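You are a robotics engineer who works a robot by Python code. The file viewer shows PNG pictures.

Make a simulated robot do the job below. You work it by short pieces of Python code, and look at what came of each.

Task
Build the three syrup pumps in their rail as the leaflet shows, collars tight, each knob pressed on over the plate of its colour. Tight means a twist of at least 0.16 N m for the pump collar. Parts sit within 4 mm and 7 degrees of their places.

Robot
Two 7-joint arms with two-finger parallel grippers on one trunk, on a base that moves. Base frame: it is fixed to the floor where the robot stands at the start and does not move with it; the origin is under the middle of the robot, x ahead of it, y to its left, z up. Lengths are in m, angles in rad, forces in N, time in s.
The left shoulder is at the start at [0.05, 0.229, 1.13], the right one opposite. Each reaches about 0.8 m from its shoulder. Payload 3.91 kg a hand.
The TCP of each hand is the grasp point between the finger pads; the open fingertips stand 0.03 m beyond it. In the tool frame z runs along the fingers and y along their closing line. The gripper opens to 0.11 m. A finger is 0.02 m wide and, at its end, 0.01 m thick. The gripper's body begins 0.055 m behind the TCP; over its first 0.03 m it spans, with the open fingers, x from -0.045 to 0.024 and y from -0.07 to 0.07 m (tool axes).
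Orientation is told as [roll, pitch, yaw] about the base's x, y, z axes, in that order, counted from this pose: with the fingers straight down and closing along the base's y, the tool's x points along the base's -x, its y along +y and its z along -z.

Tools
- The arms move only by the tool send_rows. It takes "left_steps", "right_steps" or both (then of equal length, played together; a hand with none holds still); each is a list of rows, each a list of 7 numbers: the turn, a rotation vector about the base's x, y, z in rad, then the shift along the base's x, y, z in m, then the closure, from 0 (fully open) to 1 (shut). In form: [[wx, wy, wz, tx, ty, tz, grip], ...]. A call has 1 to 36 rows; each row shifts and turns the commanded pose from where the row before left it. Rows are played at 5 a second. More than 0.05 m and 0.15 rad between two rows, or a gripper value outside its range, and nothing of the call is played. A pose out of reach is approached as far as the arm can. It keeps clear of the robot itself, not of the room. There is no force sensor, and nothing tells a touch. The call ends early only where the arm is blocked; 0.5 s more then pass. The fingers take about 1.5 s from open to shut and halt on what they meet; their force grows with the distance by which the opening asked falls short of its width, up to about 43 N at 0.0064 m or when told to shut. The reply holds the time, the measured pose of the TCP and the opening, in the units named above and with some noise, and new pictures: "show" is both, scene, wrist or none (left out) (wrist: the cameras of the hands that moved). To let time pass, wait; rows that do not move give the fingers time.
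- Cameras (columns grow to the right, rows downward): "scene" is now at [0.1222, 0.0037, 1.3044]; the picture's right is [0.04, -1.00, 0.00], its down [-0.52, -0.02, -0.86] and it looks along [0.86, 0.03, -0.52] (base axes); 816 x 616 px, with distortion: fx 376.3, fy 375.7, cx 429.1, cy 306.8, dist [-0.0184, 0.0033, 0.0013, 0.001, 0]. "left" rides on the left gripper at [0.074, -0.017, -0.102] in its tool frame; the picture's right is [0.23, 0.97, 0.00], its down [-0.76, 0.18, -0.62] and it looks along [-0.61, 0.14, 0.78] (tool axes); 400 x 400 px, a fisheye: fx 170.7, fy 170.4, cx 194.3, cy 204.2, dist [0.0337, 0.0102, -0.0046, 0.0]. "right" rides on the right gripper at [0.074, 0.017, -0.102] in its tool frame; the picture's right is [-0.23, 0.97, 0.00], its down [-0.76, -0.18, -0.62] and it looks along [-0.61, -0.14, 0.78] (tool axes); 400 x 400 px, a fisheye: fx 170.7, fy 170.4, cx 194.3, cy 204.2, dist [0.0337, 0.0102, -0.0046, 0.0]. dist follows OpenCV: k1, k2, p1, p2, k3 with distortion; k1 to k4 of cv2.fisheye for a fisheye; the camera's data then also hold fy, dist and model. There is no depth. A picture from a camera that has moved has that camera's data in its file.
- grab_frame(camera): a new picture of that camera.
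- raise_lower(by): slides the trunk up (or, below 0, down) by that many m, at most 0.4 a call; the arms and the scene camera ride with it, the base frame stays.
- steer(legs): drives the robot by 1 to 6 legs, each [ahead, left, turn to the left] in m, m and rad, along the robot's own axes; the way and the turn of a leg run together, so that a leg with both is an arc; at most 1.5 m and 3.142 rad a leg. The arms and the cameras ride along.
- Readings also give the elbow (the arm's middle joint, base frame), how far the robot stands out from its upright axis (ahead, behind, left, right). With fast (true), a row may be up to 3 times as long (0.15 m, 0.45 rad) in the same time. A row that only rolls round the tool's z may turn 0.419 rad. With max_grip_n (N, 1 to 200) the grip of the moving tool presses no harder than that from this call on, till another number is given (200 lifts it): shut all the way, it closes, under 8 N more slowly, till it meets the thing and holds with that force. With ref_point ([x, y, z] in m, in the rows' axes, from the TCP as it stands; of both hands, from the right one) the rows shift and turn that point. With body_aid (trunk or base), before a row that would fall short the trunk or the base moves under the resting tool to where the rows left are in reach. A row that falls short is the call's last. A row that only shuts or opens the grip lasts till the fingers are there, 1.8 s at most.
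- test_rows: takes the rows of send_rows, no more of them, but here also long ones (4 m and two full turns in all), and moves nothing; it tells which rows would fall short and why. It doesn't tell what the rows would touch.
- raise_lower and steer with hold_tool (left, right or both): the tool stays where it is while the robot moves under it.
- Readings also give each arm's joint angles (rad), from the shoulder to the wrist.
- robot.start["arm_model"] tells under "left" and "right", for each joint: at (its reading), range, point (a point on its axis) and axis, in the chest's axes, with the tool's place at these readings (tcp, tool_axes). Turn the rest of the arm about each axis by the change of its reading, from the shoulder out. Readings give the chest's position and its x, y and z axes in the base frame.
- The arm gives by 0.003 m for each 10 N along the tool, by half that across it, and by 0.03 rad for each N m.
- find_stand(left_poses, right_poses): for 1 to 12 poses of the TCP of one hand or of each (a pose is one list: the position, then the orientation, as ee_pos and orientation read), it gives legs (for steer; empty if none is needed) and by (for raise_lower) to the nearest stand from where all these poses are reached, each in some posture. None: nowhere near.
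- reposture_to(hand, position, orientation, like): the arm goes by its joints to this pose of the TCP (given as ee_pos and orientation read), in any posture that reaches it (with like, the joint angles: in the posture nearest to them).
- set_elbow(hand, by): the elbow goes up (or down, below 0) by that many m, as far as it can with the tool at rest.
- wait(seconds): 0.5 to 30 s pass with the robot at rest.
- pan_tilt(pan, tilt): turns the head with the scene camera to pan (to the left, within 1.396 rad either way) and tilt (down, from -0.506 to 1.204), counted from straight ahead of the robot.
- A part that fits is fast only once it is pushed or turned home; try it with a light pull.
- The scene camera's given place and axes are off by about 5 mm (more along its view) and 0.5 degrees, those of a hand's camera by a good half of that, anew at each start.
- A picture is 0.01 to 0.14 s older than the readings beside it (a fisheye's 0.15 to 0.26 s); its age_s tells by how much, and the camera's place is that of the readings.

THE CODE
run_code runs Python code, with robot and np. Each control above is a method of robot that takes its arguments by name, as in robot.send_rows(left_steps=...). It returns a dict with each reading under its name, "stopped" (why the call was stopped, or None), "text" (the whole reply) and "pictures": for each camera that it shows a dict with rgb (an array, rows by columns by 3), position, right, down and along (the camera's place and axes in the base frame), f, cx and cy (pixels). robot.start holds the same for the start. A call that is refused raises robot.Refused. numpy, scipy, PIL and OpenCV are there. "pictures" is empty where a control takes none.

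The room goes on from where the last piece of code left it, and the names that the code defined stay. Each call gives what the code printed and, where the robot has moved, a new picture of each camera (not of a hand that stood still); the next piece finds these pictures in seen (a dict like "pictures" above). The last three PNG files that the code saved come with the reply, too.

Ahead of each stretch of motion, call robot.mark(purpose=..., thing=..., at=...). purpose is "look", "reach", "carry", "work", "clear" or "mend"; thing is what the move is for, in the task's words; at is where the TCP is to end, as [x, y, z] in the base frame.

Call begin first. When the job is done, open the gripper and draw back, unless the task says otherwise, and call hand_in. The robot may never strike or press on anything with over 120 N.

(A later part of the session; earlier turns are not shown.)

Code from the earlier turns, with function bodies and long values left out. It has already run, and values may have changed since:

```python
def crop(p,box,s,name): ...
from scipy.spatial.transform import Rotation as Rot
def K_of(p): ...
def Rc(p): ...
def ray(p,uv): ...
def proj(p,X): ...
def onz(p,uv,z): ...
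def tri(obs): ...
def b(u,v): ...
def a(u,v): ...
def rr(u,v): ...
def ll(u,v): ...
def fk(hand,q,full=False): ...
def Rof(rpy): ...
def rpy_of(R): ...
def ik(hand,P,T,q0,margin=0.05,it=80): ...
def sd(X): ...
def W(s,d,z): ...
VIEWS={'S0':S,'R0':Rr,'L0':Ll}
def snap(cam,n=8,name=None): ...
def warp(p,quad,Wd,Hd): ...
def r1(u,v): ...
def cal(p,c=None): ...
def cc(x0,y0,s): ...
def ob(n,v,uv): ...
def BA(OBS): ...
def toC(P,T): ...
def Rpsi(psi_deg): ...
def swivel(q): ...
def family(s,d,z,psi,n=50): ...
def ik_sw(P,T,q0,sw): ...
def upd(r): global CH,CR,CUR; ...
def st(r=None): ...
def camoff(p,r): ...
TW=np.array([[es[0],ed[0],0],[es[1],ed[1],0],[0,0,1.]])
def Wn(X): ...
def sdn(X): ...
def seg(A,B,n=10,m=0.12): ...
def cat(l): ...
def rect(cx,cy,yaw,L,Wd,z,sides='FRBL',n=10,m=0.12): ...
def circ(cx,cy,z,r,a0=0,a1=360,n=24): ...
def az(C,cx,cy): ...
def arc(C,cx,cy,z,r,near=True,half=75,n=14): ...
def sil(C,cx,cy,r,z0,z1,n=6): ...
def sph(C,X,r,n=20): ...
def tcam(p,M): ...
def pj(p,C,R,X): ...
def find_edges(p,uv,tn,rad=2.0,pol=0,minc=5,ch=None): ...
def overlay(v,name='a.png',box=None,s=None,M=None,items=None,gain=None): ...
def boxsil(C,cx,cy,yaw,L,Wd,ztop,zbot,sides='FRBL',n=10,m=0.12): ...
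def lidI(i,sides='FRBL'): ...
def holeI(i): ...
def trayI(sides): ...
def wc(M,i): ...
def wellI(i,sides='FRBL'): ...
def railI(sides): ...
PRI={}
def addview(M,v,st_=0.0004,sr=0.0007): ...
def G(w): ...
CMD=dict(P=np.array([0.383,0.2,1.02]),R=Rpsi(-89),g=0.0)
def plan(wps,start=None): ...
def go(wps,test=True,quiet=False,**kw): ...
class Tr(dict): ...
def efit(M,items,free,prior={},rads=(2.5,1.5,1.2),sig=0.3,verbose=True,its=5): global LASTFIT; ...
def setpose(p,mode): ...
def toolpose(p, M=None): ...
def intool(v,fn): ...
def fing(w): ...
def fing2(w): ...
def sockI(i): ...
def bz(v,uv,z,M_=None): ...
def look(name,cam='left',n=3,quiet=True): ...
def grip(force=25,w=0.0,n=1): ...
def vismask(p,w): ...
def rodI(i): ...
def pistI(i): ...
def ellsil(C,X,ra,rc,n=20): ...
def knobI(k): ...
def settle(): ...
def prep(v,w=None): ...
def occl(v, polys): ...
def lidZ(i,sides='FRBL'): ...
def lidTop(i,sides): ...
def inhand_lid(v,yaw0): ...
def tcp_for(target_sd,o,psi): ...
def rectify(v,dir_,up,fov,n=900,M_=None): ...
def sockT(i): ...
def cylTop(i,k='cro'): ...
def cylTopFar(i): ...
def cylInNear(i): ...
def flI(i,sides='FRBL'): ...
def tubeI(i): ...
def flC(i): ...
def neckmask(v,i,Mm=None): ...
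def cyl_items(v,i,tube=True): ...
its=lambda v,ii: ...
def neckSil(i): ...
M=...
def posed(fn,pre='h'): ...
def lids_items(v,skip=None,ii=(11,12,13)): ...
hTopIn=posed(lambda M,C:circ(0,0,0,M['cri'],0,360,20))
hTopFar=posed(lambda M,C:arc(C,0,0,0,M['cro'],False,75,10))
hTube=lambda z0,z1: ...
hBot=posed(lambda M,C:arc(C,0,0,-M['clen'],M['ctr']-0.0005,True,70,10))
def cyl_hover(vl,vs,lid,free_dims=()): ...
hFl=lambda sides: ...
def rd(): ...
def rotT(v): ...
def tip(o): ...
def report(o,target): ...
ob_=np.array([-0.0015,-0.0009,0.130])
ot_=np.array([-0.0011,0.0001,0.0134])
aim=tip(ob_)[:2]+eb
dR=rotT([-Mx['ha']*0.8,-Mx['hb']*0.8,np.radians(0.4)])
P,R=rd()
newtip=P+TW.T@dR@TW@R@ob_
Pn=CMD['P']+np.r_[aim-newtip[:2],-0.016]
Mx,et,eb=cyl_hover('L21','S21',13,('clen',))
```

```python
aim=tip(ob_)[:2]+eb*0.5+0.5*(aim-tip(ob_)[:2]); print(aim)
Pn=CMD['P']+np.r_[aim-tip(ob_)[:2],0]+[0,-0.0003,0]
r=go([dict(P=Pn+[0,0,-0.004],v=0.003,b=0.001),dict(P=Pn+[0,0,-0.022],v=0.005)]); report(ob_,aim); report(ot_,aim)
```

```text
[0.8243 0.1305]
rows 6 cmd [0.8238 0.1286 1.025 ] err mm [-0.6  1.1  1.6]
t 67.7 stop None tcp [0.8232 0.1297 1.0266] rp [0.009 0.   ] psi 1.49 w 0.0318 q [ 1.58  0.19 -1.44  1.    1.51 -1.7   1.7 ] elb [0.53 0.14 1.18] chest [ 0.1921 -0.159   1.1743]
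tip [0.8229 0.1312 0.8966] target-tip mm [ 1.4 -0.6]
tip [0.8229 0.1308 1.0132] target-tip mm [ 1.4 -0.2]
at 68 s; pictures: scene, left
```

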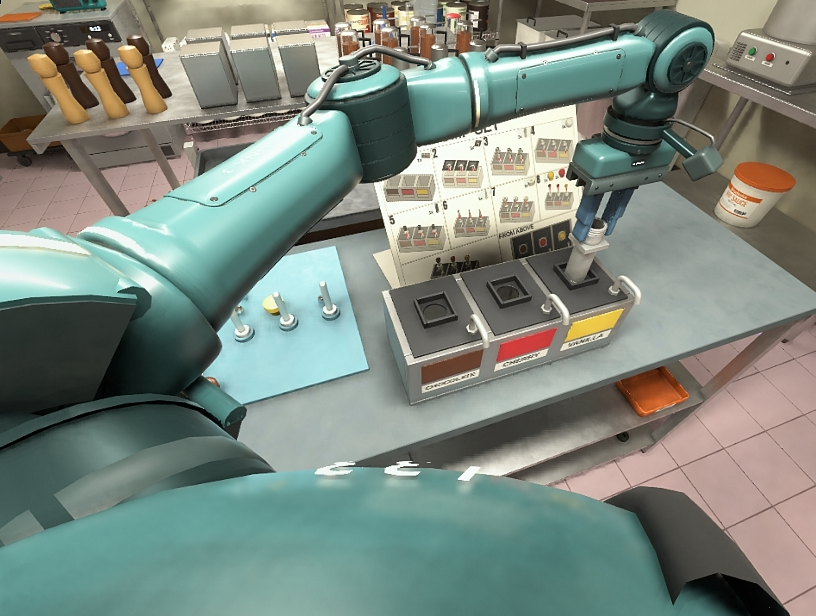

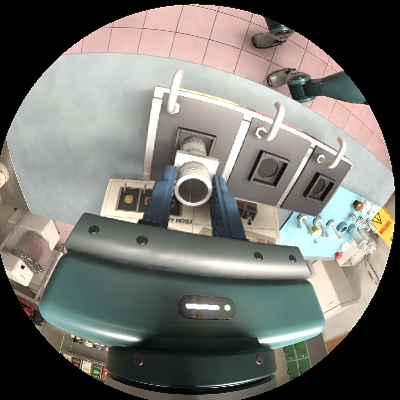

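```python
Pn=CMD['P']+[0.0012,-0.0002,0]
r=go([dict(P=(Pn[0],Pn[1],0.975),v=0.016,b=0.004),dict(P=(Pn[0],Pn[1],0.956),v=0.006)]); report(ot_,aim)
settle(); st(); L22=look('L22'); S22=look('S22','scene'); prep('L22')
crop(L22,(130,110,260,230),8,'a.png'); crop(S22,(520,210,650,330),8,'b.png')
```

```text
rows 7 cmd [0.825  0.1284 0.956 ] err mm [-2.3  1.4  3. ]
t 69.5 stop None tcp [0.8227 0.1298 0.959 ] rp [ 0.    -0.002] psi 1.61 w 0.0318 q [ 1.47  0.2  -1.48  1.01  1.44 -1.58  1.7 ] elb [0.53 0.14 1.15] chest [ 0.191  -0.1599  1.179 ]
tip [0.8226 0.1309 0.9456] target-tip mm [ 1.7 -0.4]
t 70.0 stop None tcp [0.8227 0.1298 0.959 ] rp [ 0.    -0.002] psi 1.61 w 0.0318 q [ 1.47  0.2  -1.48  1.01  1.44 -1.58  1.7 ] elb [0.53 0.14 1.15] chest [ 0.1911 -0.16    1.179 ]
L22 given-read mm [ 0.3  1.  -0.2] mrad [-0.9 -2.5 -0.6]
at 70 s; pictures: scene, left, a.png, b.png
```

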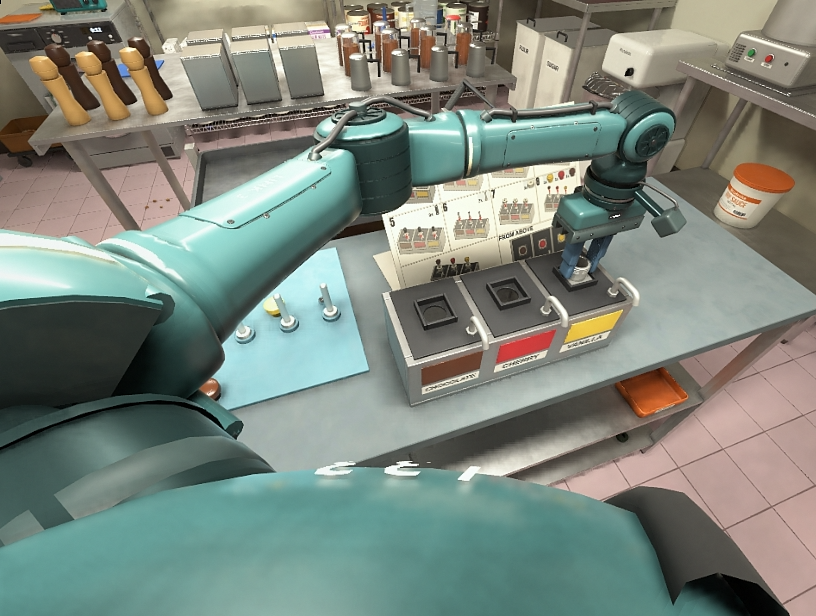

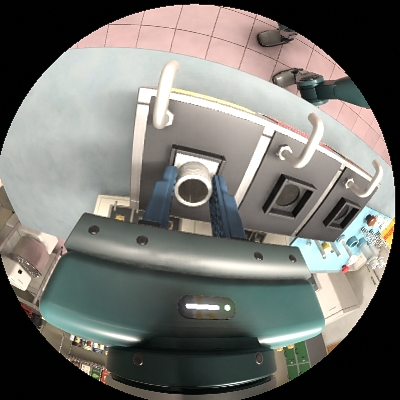

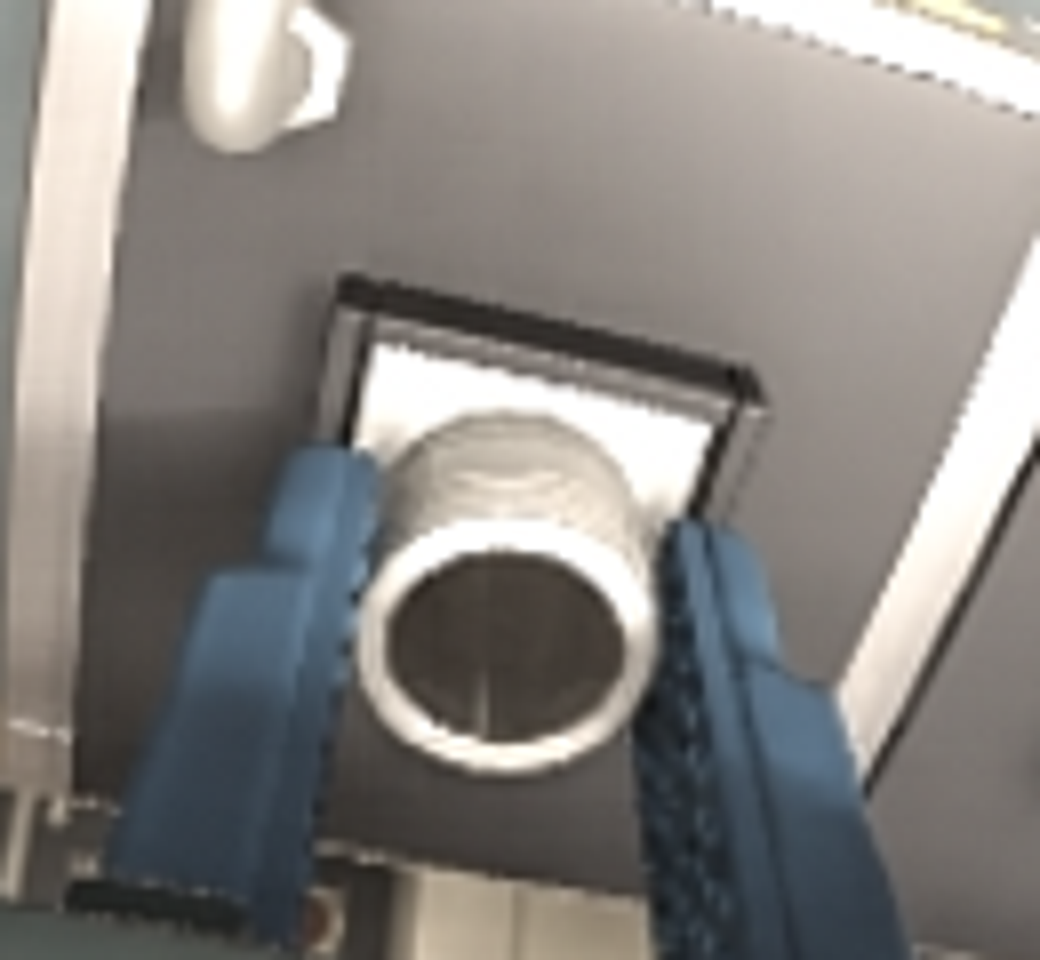

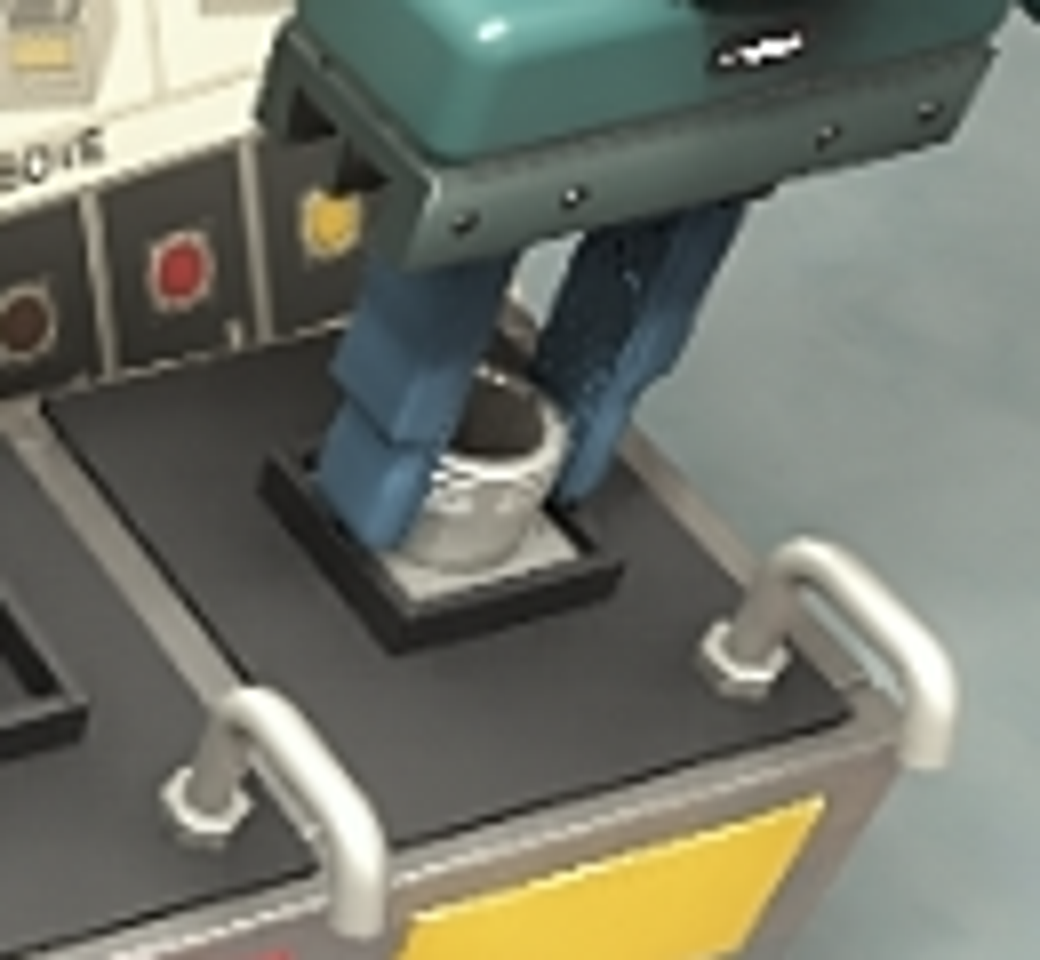

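```python
def release(w,relax=0.6,force=None,dz=0.0):
    e=(sd(CUR['left_ee_pos'])-CMD['P'])*relax+[0,0,dz]; g=G(w); kw={} if force is None else dict(max_grip_n=force)
    r=upd(robot.send_rows(left_steps=[[0,0,0,*map(float,TW@e),g],[0,0,0,0,0,0,g]],**kw)); CMD['P']=CMD['P']+e; CMD['g']=g; st(); return r
def cyl_pick_check(v,i):
    Mx=dict(M); 
    Mx=efit(Mx,[(v,cylTopFar(i),{}),(v,cylTop(i,'cri'),{}),(v,flI(i,'FLR'),{'mask':neckmask(v,i)})],['cy%d%s'%(i,k) for k in 'sdy']+['cz'],{'cz':0.0007},rads=(3,1.5,1.2))
    P,R=toolpose(VIEWS[v]); o=R.T@(np.array([Mx['cy%ds'%i],Mx['cy%dd'%i],Mx['cz']])-P); print('in tool mm',(o*1e3).round(1)); return o
robot.mark(purpose='clear',thing='pump cylinder',at=W(0.823,0.13,1.0).tolist())
release(0.054)
t=np.array([M['cy2s']+0.0005,M['cy2d']])
robot.mark(purpose='reach',thing='second pump cylinder',at=W(t[0],t[1],0.928).tolist())
P=CMD['P']
r=go([dict(P=(P[0],P[1],1.01),b=0.025),dict(P=(0.48,0.17,1.01),psi=0.5,b=0.1),dict(P=(t[0],t[1],1.0),b=0.03),dict(P=(t[0],t[1]-0.0004,0.9272),v=0.022)])
settle(); st(); L23=look('L23'); S23=look('S23','scene'); prep('L23'); o=cyl_pick_check('L23',2); overlay('L23','a.png',(120,110,270,230),8); crop(S23,(520,210,650,330),8,'b.png')
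```

```text
t 70.7 stop None tcp [0.8224 0.1288 0.9583] rp [0.01  0.004] psi 1.61 w 0.0538 q [ 1.47  0.2  -1.48  1.01  1.45 -1.59  1.7 ] elb [0.53 0.14 1.15] chest [ 0.1913 -0.16    1.1789]
rows 23 cmd [0.1403 0.2704 0.9272] err mm [-0.2  0.5  0.4]
t 75.7 stop None tcp [0.1401 0.2709 0.9276] rp [0.003 0.004] psi 0.46 w 0.0538 q [ 1.49  2.2  -1.72  1.82  1.56 -1.35  0.5 ] elb [0.02 0.   1.19] chest [ 0.1919 -0.1593  1.1741]
t 76.2 stop None tcp [0.14   0.2706 0.9275] rp [0.003 0.002] psi 0.46 w 0.0538 q [ 1.49  2.2  -1.72  1.82  1.56 -1.35  0.5 ] elb [0.02 0.   1.19] chest [ 0.1919 -0.1593  1.1741]
L23 given-read mm [-0.7  1.6 -0.4] mrad [-0.2 -0.7 -1.4]
cy2s=0.1390(0.1) cy2d=0.2705(0.2) cy2y=0.0303(10.3) cz=0.9155(0.3)
cost 18.1 med px {'L23': (0.16, 44)}
in tool mm [ 0.1  0.9 12. ]
a.png (120, 110, 270, 230) 8
at 76 s; pictures: scene, left, a.png, b.png
```

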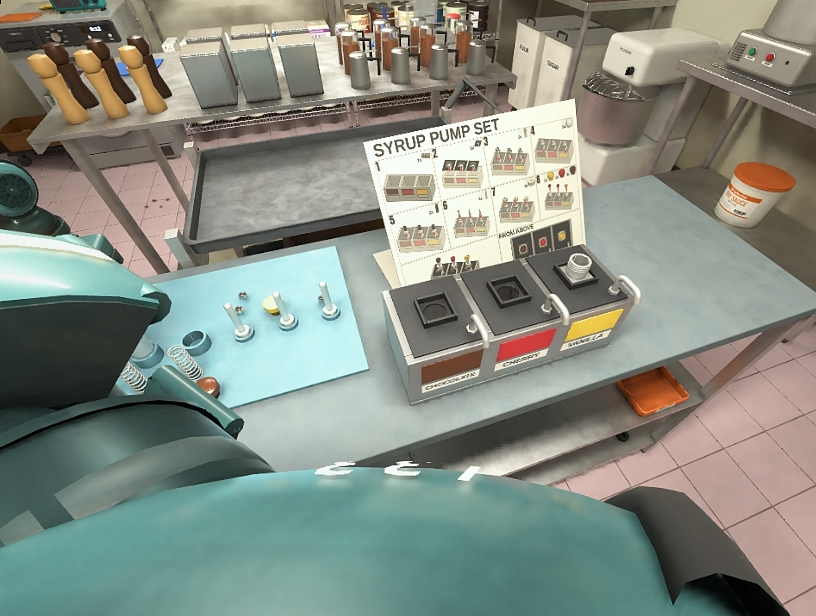

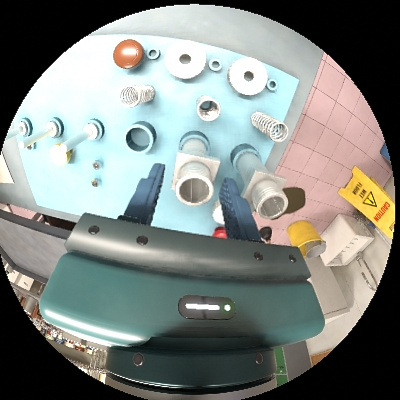

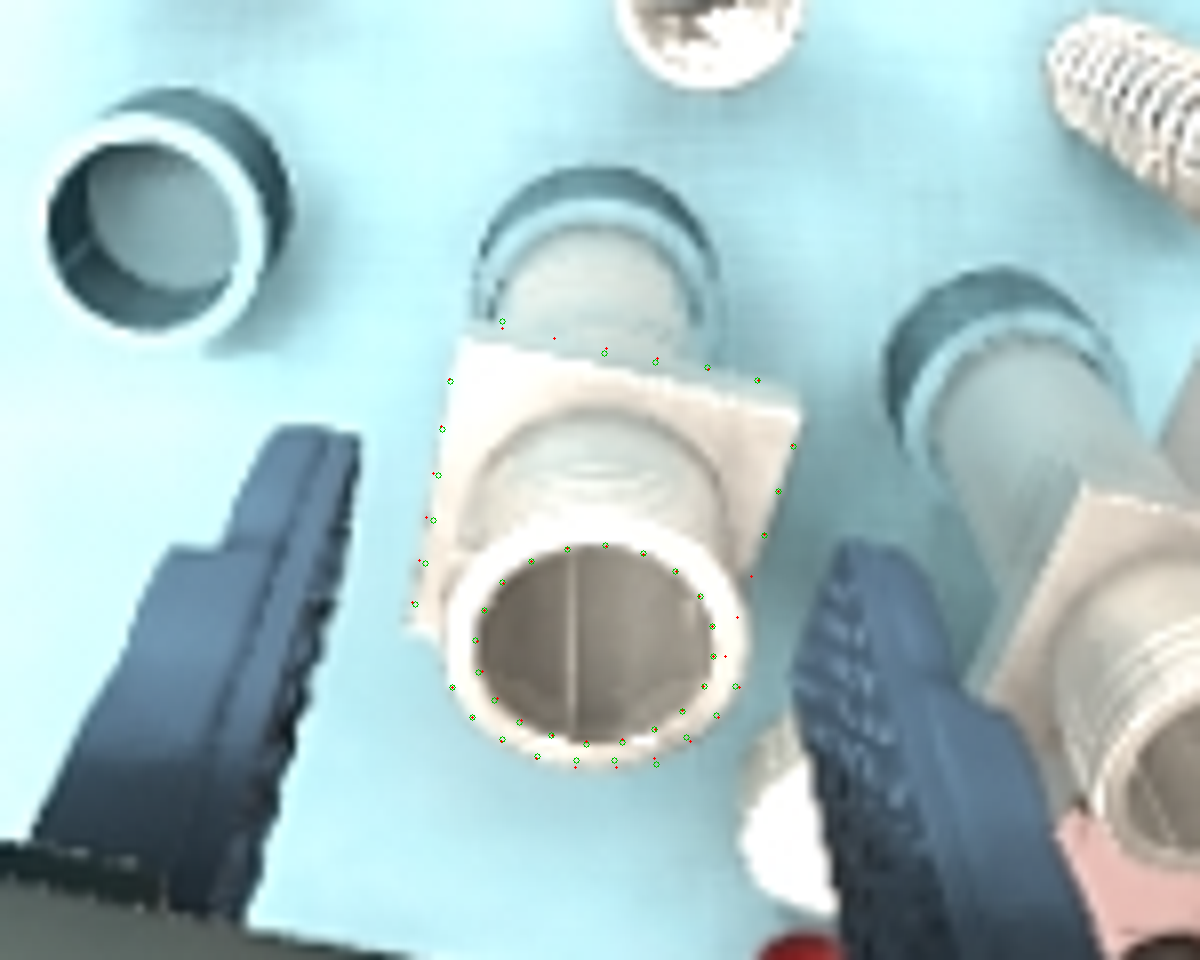

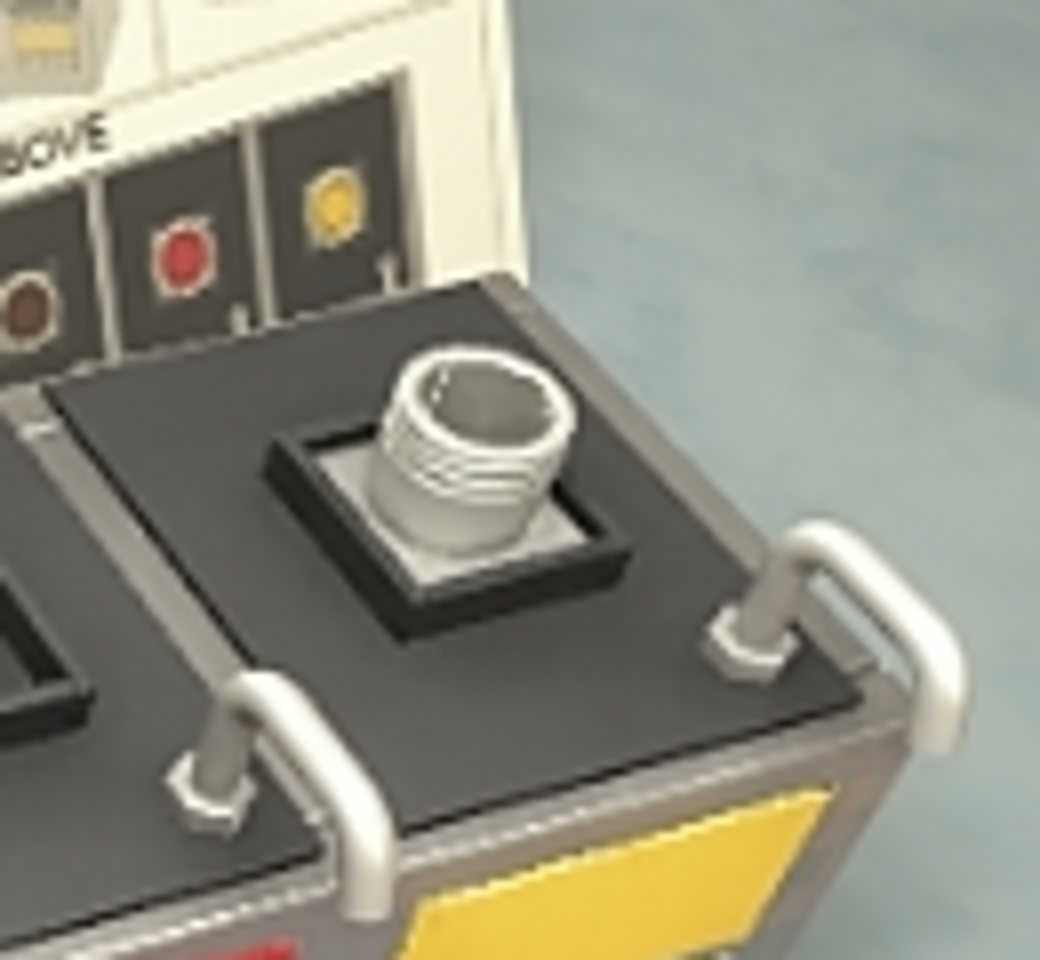

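```python
r=grip(25); assert 0.030<r['left_width']<0.034
robot.mark(purpose='carry',thing='second pump cylinder',at=W(M['l12s'],M['l12d'],0.957).tolist())
P=CMD['P'].copy(); t=np.array([M['l12s'],M['l12d']])
r=go([dict(P=(P[0],P[1],0.955),v=0.012,b=0.005),dict(P=(P[0],P[1],1.06),b=0.03),dict(P=(0.48,0.16,1.085),b=0.08),dict(P=(t[0],t[1],1.085),psi=0.8,b=0.012),dict(P=(t[0],t[1],1.049),v=0.013)])
settle(); st(); L24=look('L24',n=5); S24=look('S24','scene'); prep('L24')
def cyl_hover(vl,vs,lid,free_dims=(),z0=0.012):
    Mx=dict(M); P,R=toolpose(VIEWS[vl]); X=P+R@np.array([0,0,z0])
    Mx.update(hs=X[0],hd=X[1],hz=X[2],ha=0.,hb=0.,hy=0.02)
    body=np.r_[circ(X[0],X[1],X[2]-0.12,0.017)[0],circ(X[0],X[1],X[2],0.017)[0]]; fl_=rect(X[0],X[1],0,0.04,0.04,X[2]-0.027,m=0)[0]
    fv=addview(Mx,vl,0.001,0.002)+addview(Mx,vs,0.002,0.002)
    Mx=efit(Mx,lids_items(vl,occl(vl,[body,fl_]))+lids_items(vs,occl(vs,[body,fl_])),fv+['l%d%s'%(j,k) for k in 'sd' for j in (11,12,13)],dict(PRI,**{'l%d%s'%(j,k):0.0005 for k in 'sd' for j in (11,12,13)}),rads=(2.5,1.2))
    P,R=toolpose(VIEWS[vl],Mx); X=P+R@np.array([0,0,z0]); Mx.update(hs=X[0],hd=X[1],hz=X[2])
    I=[(vl,hTopIn,{}),(vl,hTopFar,{}),(vl,hFl('FLR'),{'mask':lambda uv:uv[:,1]<168}),(vl,hTube(-0.1,-0.075),{'minc':3}),(vs,hTube(-0.1,-0.055),{}),(vs,hFl('FL'),{})]
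    Mx=efit(Mx,I,['hs','hd','hz','ha','hb','hy']+list(free_dims),{'hz':0.001,'ha':0.01,'hb':0.01},rads=(2.5,1.5,1.2))
    Rr_=Rot.from_rotvec([Mx['ha'],Mx['hb'],0]).as_matrix(); top=np.array([Mx['hs'],Mx['hd'],Mx['hz']]); bot=top+Rr_@[0,0,-Mx['clen']]; L=np.array([Mx['l%ds'%lid],Mx['l%dd'%lid]])
    print('top in tool',((R.T@(top-P))*1e3).round(1),'bot in tool',((R.T@(bot-P))*1e3).round(1))
    print('hole-top mm',((L-top[:2])*1e3).round(1),'hole-bot mm',((L-bot[:2])*1e3).round(1),'bot z',bot[2].round(4),'yaw err deg',np.degrees(Mx['l%dy'%lid]-np.pi/2-Mx['hy']).round(1))
    return Mx,L-top[:2],L-bot[:2]
Mx,et,eb=cyl_hover('L24','S24',12)
overlay('L24','a.png',(160,110,230,215),9); overlay('S24','b.png',(480,195,560,320),8)
```

```text
t 77.5 stop None tcp [0.1397 0.2706 0.9275] rp [0.003 0.002] psi 0.46 w 0.0314 q [ 1.49  2.2  -1.72  1.82  1.56 -1.35  0.5 ] elb [0.02 0.   1.19] chest [ 0.1919 -0.1592  1.1741]
rows 23 cmd [0.7083 0.1283 1.049 ] err mm [-2.5 -0.2  1. ]
t 82.6 stop None tcp [0.7058 0.1281 1.05  ] rp [ 0.    -0.003] psi 0.63 w 0.0314 q [ 1.65  0.59 -1.45  1.61  1.64 -1.73  1.9 ] elb [0.42 0.2  1.19] chest [ 0.1925 -0.1589  1.168 ]
t 83.1 stop None tcp [0.7059 0.128  1.05  ] rp [ 0.    -0.003] psi 0.63 w 0.0314 q [ 1.65  0.59 -1.45  1.61  1.64 -1.73  1.9 ] elb [0.42 0.2  1.19] chest [ 0.1925 -0.159   1.168 ]
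L24 given-read mm [-0.4  0.2 -0.3] mrad [ 2.1  1.2 -0.5]
l11s=0.5926(0.3) l12s=0.7083(0.3) l13s=0.8243(0.3) l11d=0.1268(0.3) l12d=0.1284(0.3) l13d=0.1302(0.3)
cost 32.1 med px {'L24': (0.12, 102), 'S24': (0.07, 106)}
   L24 [ 0.6 -0.4  0.2 -0.5 -0.2  0.9]
   S24 [-0.3 -1.4  0.3  0.   0.  -1. ]
hs=0.7064(0.1) hd=0.1278(0.2) hz=1.0379(0.2) ha=0.0094(2.8) hb=0.0009(1.5) hy=0.0129(8.1)
cost 32.2 med px {'L24': (0.28, 52), 'S24': (0.11, 32)}
top in tool [-0.2  0.  12.2] bot in tool [ -1.    0.2 129.2]
hole-top mm [1.9 0.6] hole-bot mm [ 2.  -0.5] bot z 0.9209 yaw err deg 0.3
a.png (160, 110, 230, 215) 9
b.png (480, 195, 560, 320) 8
at 83 s; pictures: scene, left, a.png, b.png
```

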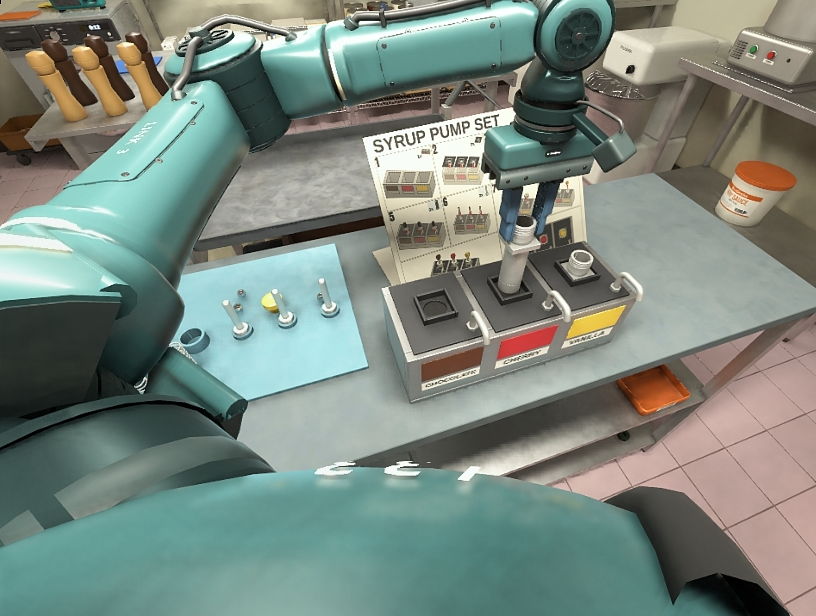

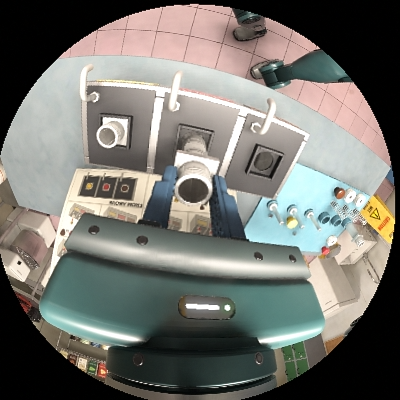

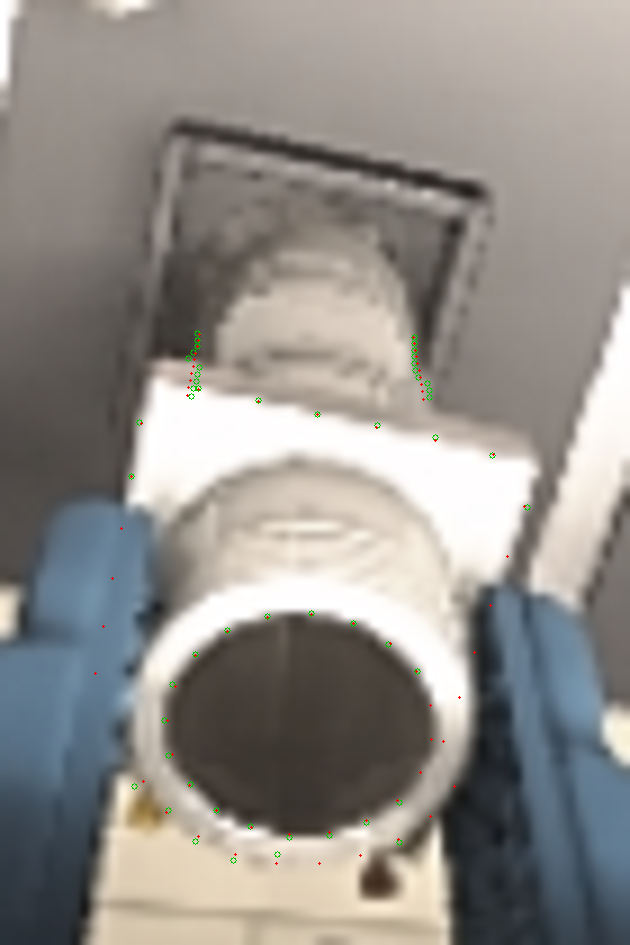

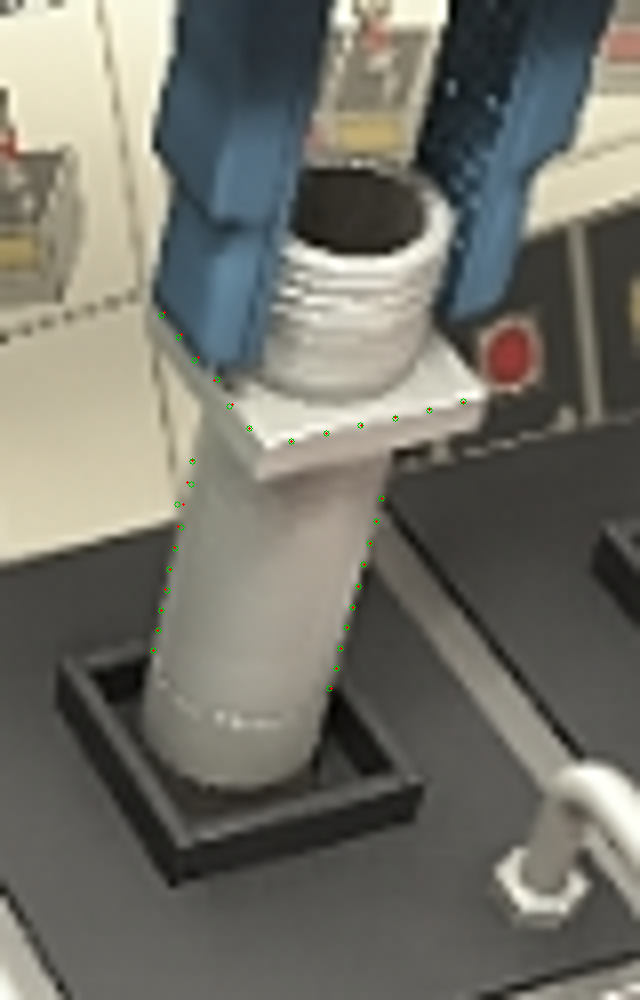

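```python
def cyl_insert(et,eb,zseat,dyaw=0.):
    o=np.array([0,0,0.07]); e=(et*0.3+eb*0.7); aim=tip(o)[:2]+e
    Pn=CMD['P']+np.r_[e,0]; Rn=rotT([0,0,dyaw])@CMD['R']
    r=go([dict(P=Pn+[0,0,-0.004],R=Rn,v=0.003,b=0.001),dict(P=Pn+[0,0,-0.026],v=0.006)]); report(o,aim)
    assert sd(r['left_ee_pos'])[2]-CMD['P'][2]<0.0035,'resistance'
    aim2=aim+(et-e)*0.7; Pn=CMD['P']+np.r_[(aim2-tip(o)[:2])*0.8,0]
    r=go([dict(P=(Pn[0],Pn[1],zseat+0.018),v=0.016,b=0.004),dict(P=(Pn[0],Pn[1],zseat-0.0018),v=0.006)]); report(o,aim2)
cyl_insert(et,eb,0.957,np.radians(0.3))
settle(); st(); L25=look('L25'); S25=look('S25','scene'); prep('L25')
crop(L25,(130,110,260,230),7,'a.png'); crop(S25,(450,220,580,340),7,'b.png')
```

```text
rows 6 cmd [0.7102 0.1281 1.023 ] err mm [0.4 0.2 0.4]
t 84.5 stop None tcp [0.7107 0.1283 1.0234] rp [ 0.002 -0.001] psi 1.09 w 0.0314 q [ 1.6   0.59 -1.47  1.61  1.6  -1.69  1.91] elb [0.42 0.2  1.18] chest [ 0.1926 -0.159   1.168 ]
tip [0.7105 0.1284 0.9534] target-tip mm [-2.7 -0.3]
rows 7 cmd [0.7081 0.1283 0.9552] err mm [-0.3 -0.9  2.9]
t 86.2 stop None tcp [0.7077 0.1274 0.9581] rp [-0.004 -0.001] psi 1.09 w 0.0314 q [ 1.49  0.6  -1.53  1.63  1.51 -1.57  1.91] elb [0.42 0.2  1.15] chest [ 0.1924 -0.1594  1.1705]
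tip [0.708  0.1275 0.8881] target-tip mm [-0.2  1.1]
t 86.7 stop None tcp [0.7077 0.1274 0.9581] rp [-0.004 -0.001] psi 1.09 w 0.0314 q [ 1.49  0.6  -1.53  1.63  1.51 -1.57  1.91] elb [0.42 0.2  1.15] chest [ 0.1925 -0.1594  1.1704]
L25 given-read mm [-0.7 -0.8  0.3] mrad [ 0.5 -0.4 -0.2]
at 87 s; pictures: scene, left, a.png, b.png
```

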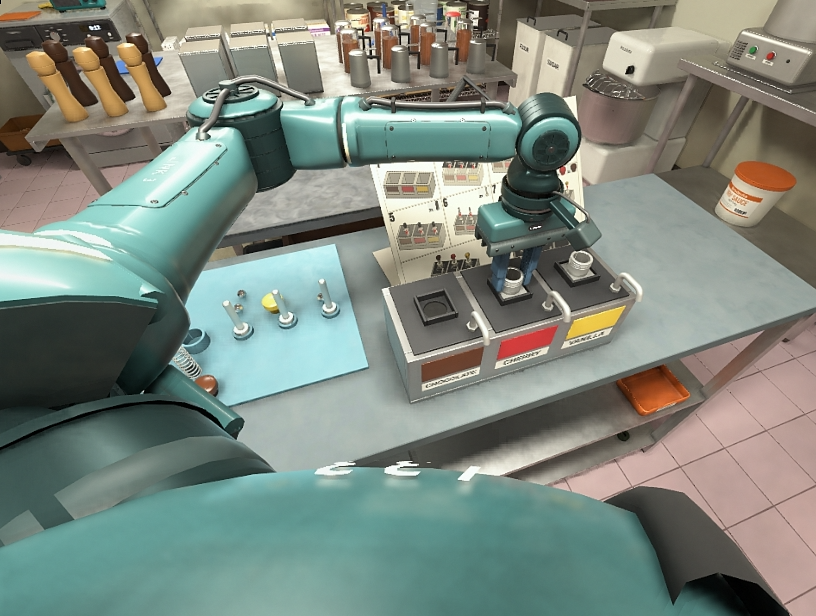

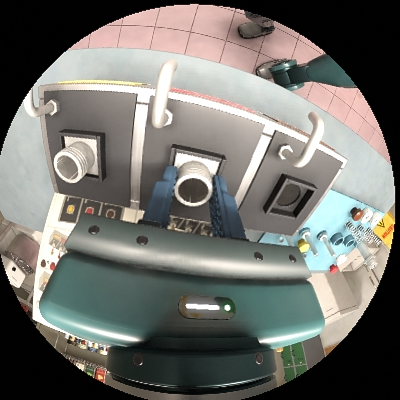

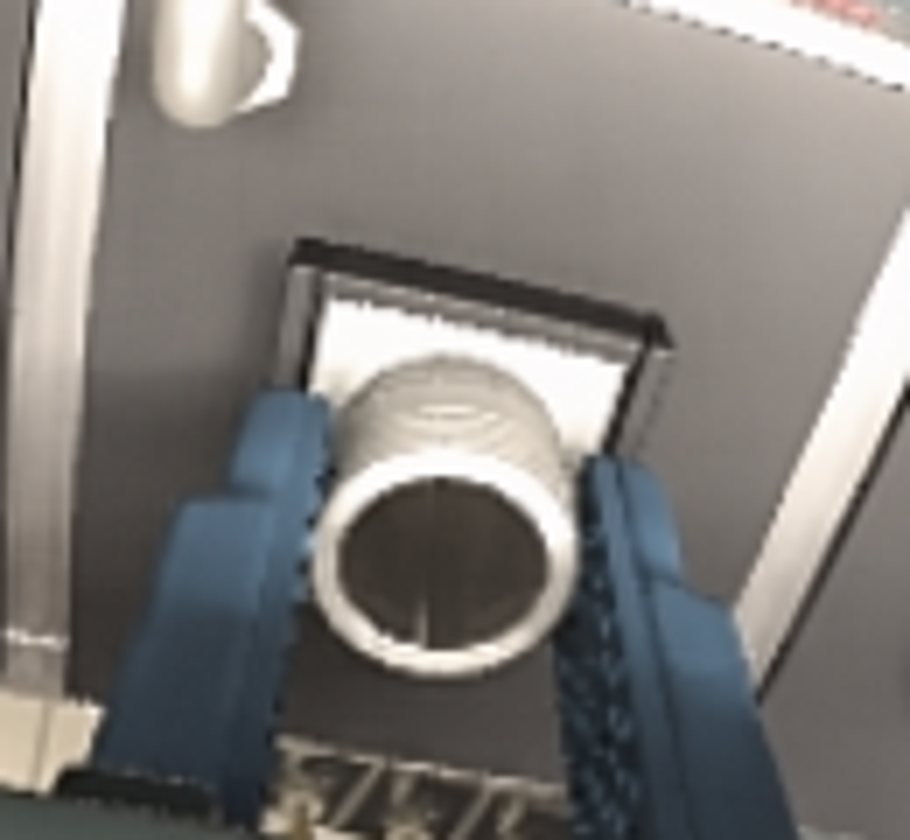

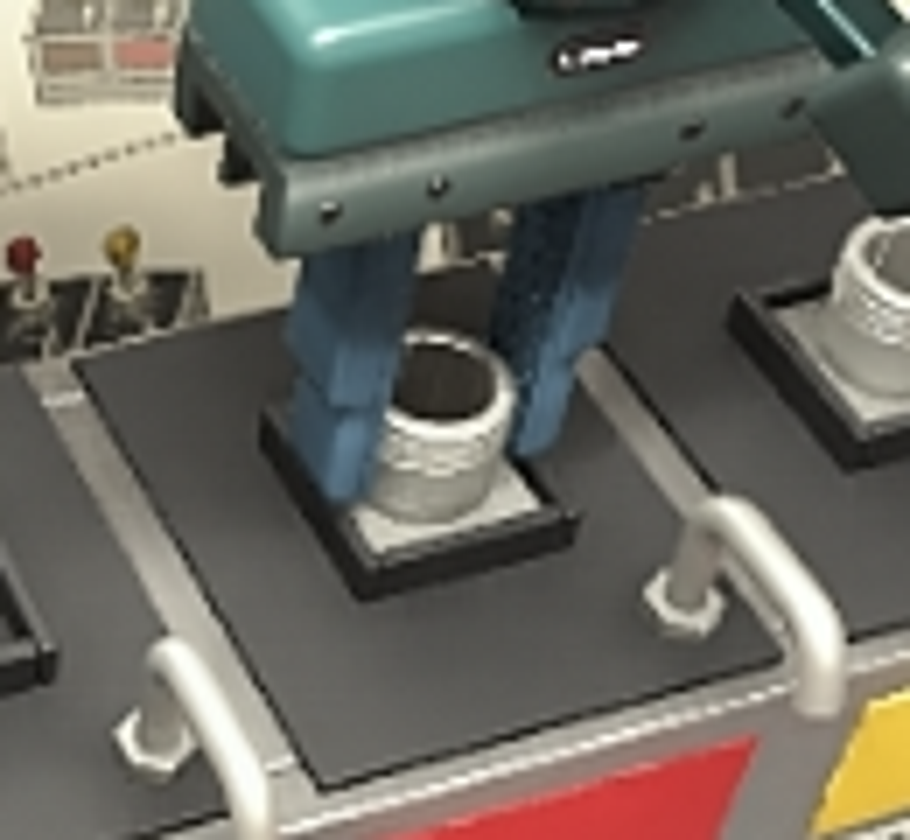

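```python
def still(n=2,quiet=False):
    r=upd(robot.send_rows(left_steps=[[0,0,0,0,0,0,CMD['g']]]*n))
    if not quiet: print('after rest: err mm',((sd(r['left_ee_pos'])-CMD['P'])*1e3).round(1),'rp',r['left_orientation'][:2])
    return r
robot.mark(purpose='clear',thing='second pump cylinder',at=W(0.708,0.128,1.0).tolist())
release(0.054)
t=np.array([M['cy1s']-0.0002,M['cy1d']])
robot.mark(purpose='reach',thing='third pump cylinder',at=W(t[0],t[1],0.928).tolist())
P=CMD['P']
r=go([dict(P=(P[0],P[1],1.01),b=0.025),dict(P=(0.45,0.17,1.005),b=0.1),dict(P=(t[0],t[1],0.99),R=Rpsi(0.9),b=0.03),dict(P=(t[0],t[1]-0.0004,0.9275),v=0.022)])
still(); L26=look('L26'); S26=look('S26','scene'); prep('L26'); o=cyl_pick_check('L26',1); overlay('L26','a.png',(120,110,270,230),7)
```

```text
t 87.4 stop None tcp [0.708  0.1275 0.9582] rp [-0.004 -0.001] psi 1.09 w 0.0538 q [ 1.49  0.61 -1.53  1.63  1.5  -1.57  1.92] elb [0.41 0.2  1.15] chest [ 0.1928 -0.1596  1.1703]
rows 22 cmd [0.0634 0.2693 0.9275] err mm [-0.5 -0.  -1.8]
t 92.3 stop None tcp [0.0629 0.2693 0.9257] rp [0.002 0.001] psi 0.98 w 0.0538 q [ 1.58  2.29 -1.74  1.65  1.55 -1.41  0.25] elb [ 0.02 -0.02  1.16] chest [ 0.1917 -0.1603  1.17  ]
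after rest: err mm [-0.4 -0.1 -1.5] rp [0.001, 0.0]
L26 given-read mm [ 1.1  1.7 -1.2] mrad [ 0.3 -2.5 -2.2]
cy1s=0.0639(0.1) cy1d=0.2695(0.2) cy1y=0.0088(9.8) cz=0.9159(0.2)
cost 17.8 med px {'L26': (0.24, 45)}
in tool mm [-0.3 -0.9 10.1]
a.png (120, 110, 270, 230) 7
at 93 s; pictures: scene, left, a.png
```

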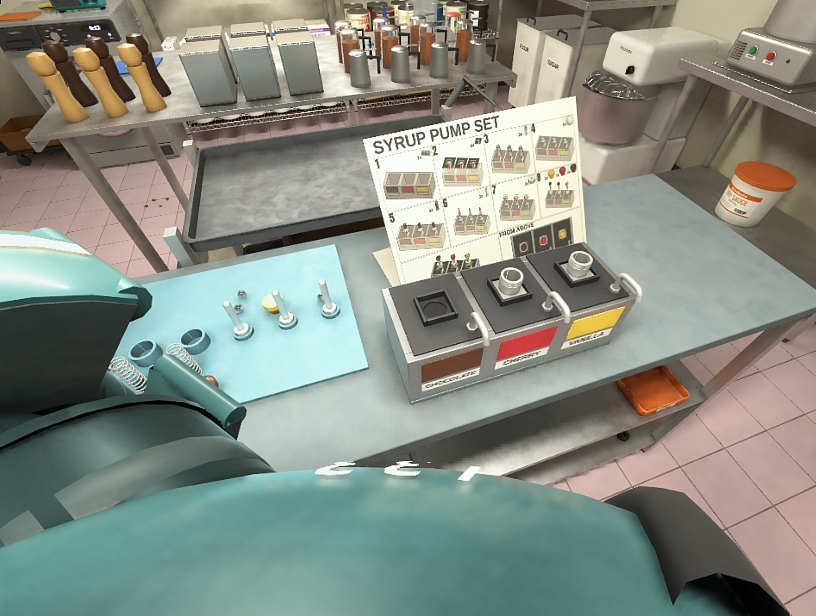

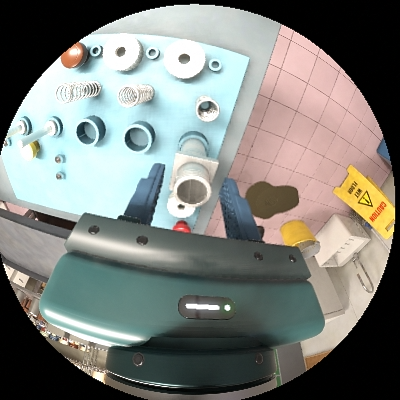

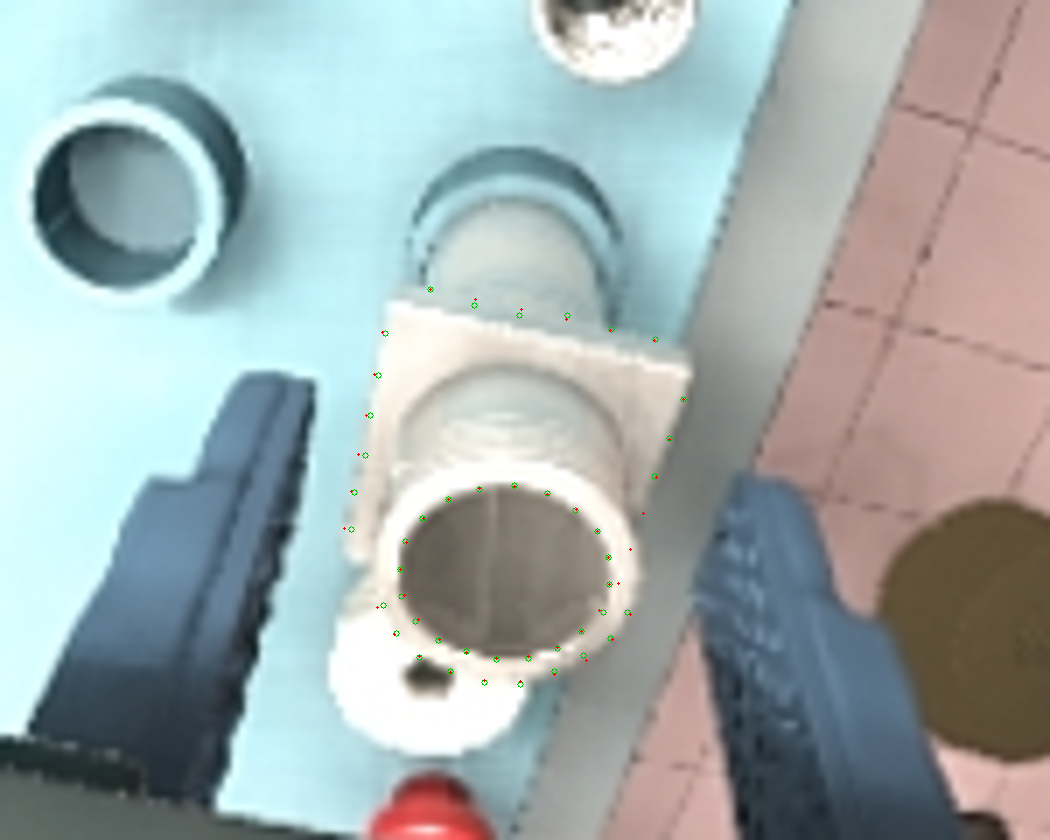

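```python
r=grip(25); assert 0.030<r['left_width']<0.034
robot.mark(purpose='carry',thing='third pump cylinder',at=W(M['l11s'],M['l11d'],0.956).tolist())
P=CMD['P'].copy(); t=np.array([M['l11s'],M['l11d']-0.0003])
r=go([dict(P=(P[0],P[1],0.955),v=0.012,b=0.005),dict(P=(P[0],P[1],1.055),b=0.03),dict(P=(0.42,0.18,1.08),b=0.08),dict(P=(t[0],t[1],1.082),psi=1.2,b=0.012),dict(P=(t[0],t[1],1.047),v=0.013)])
still(); L27=look('L27',n=5); S27=look('S27','scene'); prep('L27')
Mx,et,eb=cyl_hover('L27','S27',11,z0=0.0101)
overlay('L27','a.png',(160,110,230,215),8); overlay('S27','b.png',(400,205,480,340),7)
```

```text
t 94.3 stop None tcp [0.063  0.2692 0.9261] rp [0.001 0.   ] psi 0.98 w 0.032 q [ 1.58  2.29 -1.74  1.66  1.55 -1.41  0.25] elb [ 0.02 -0.02  1.16] chest [ 0.1916 -0.1604  1.17  ]
rows 22 cmd [0.5927 0.1264 1.047 ] err mm [-2.9  0.1  0.9]
t 99.2 stop None tcp [0.5898 0.1265 1.0479] rp [0.002 0.   ] psi 0.98 w 0.032 q [ 1.6   0.95 -1.36  2.03  1.69 -1.77  1.98] elb [0.31 0.22 1.18] chest [ 0.1927 -0.1591  1.1659]
after rest: err mm [-2.7  0.5  1.1] rp [0.001, 0.0]
L27 given-read mm [ 0.2 -0.6 -0.1] mrad [-0.9 -1.4  0.1]
l11s=0.5926(0.3) l12s=0.7085(0.3) l13s=0.8240(0.3) l11d=0.1270(0.3) l12d=0.1283(0.3) l13d=0.1301(0.3)
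cost 38.6 med px {'L27': (0.11, 100), 'S27': (0.08, 109)}
   L27 [ 0.8 -0.5  0.3 -0.9  1.2  1.5]
   S27 [-0.  -0.8  0.9 -1.1  1.2 -1.8]
hs=0.5906(0.1) hd=0.1271(0.2) hz=1.0376(0.3) ha=0.0057(3.3) hb=-0.0042(1.4) hy=0.0054(8.0)
cost 16.2 med px {'L27': (0.14, 49), 'S27': (0.13, 28)}
top in tool [-0.8 -0.1 10.7] bot in tool [ -1.6  -0.8 127.7]
hole-top mm [ 2.  -0.1] hole-bot mm [ 1.5 -0.8] bot z 0.9206 yaw err deg 0.7
a.png (160, 110, 230, 215) 8
b.png (400, 205, 480, 340) 7
at 100 s; pictures: scene, left, a.png, b.png
```

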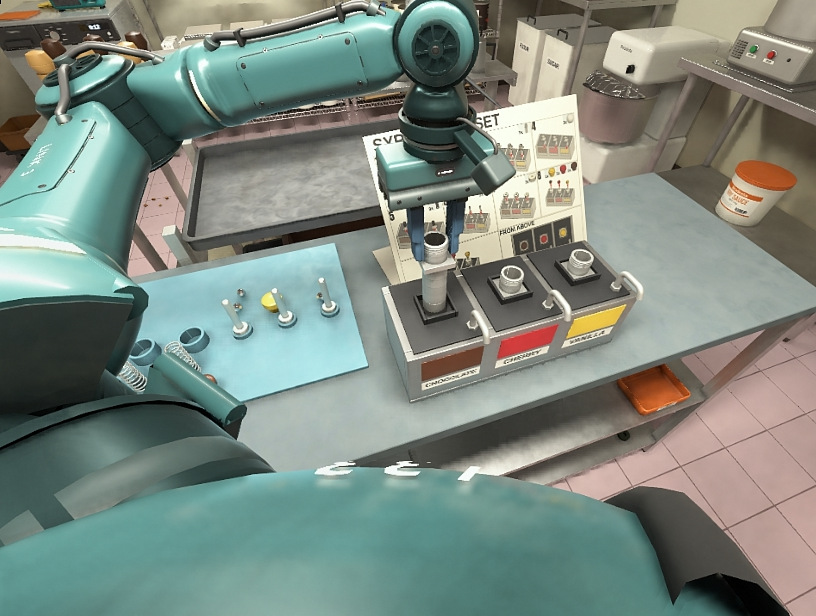

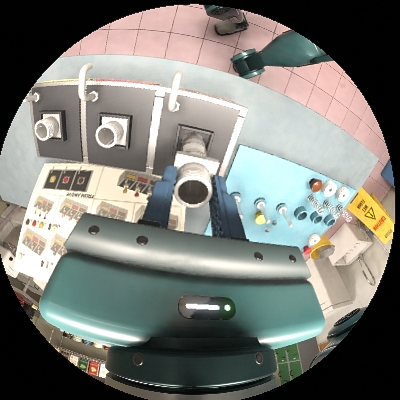

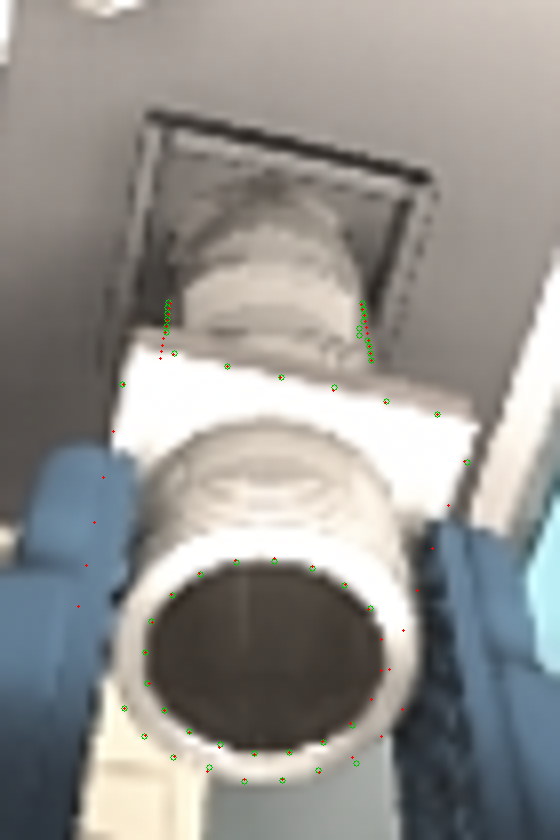

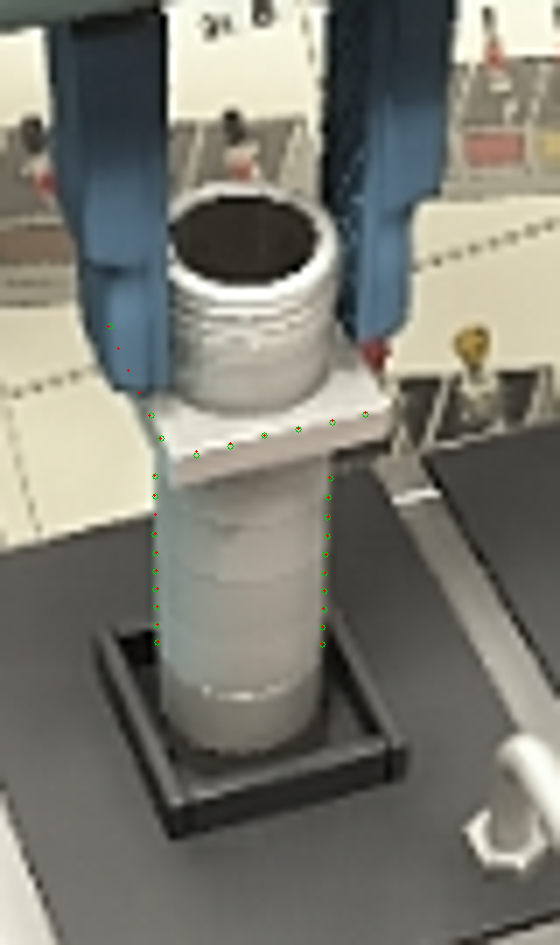

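```python
o=np.array([0,0,0.07]); e=(et*0.3+eb*0.7); aim=tip(o)[:2]+e
tgt=rd()[0][:2]+e; print(tgt)
r=go([dict(P=(tgt[0]+0.0003,tgt[1],CMD['P'][2]-0.006),psi=1.6,v=0.003)]); report(o,aim)
```

```text
[0.5917 0.1263]
rows 3 cmd [0.592  0.1263 1.041 ] err mm [-1.  -0.4  0.1]
t 100.8 stop None tcp [0.5909 0.1259 1.0411] rp [ 0.    -0.002] psi 1.55 w 0.032 q [ 1.58  0.95 -1.37  2.04  1.67 -1.76  1.99] elb [0.31 0.22 1.17] chest [ 0.1927 -0.1591  1.1659]
tip [0.5909 0.126  0.9711] target-tip mm [0.7 0.3]
at 101 s; pictures: scene, left
```

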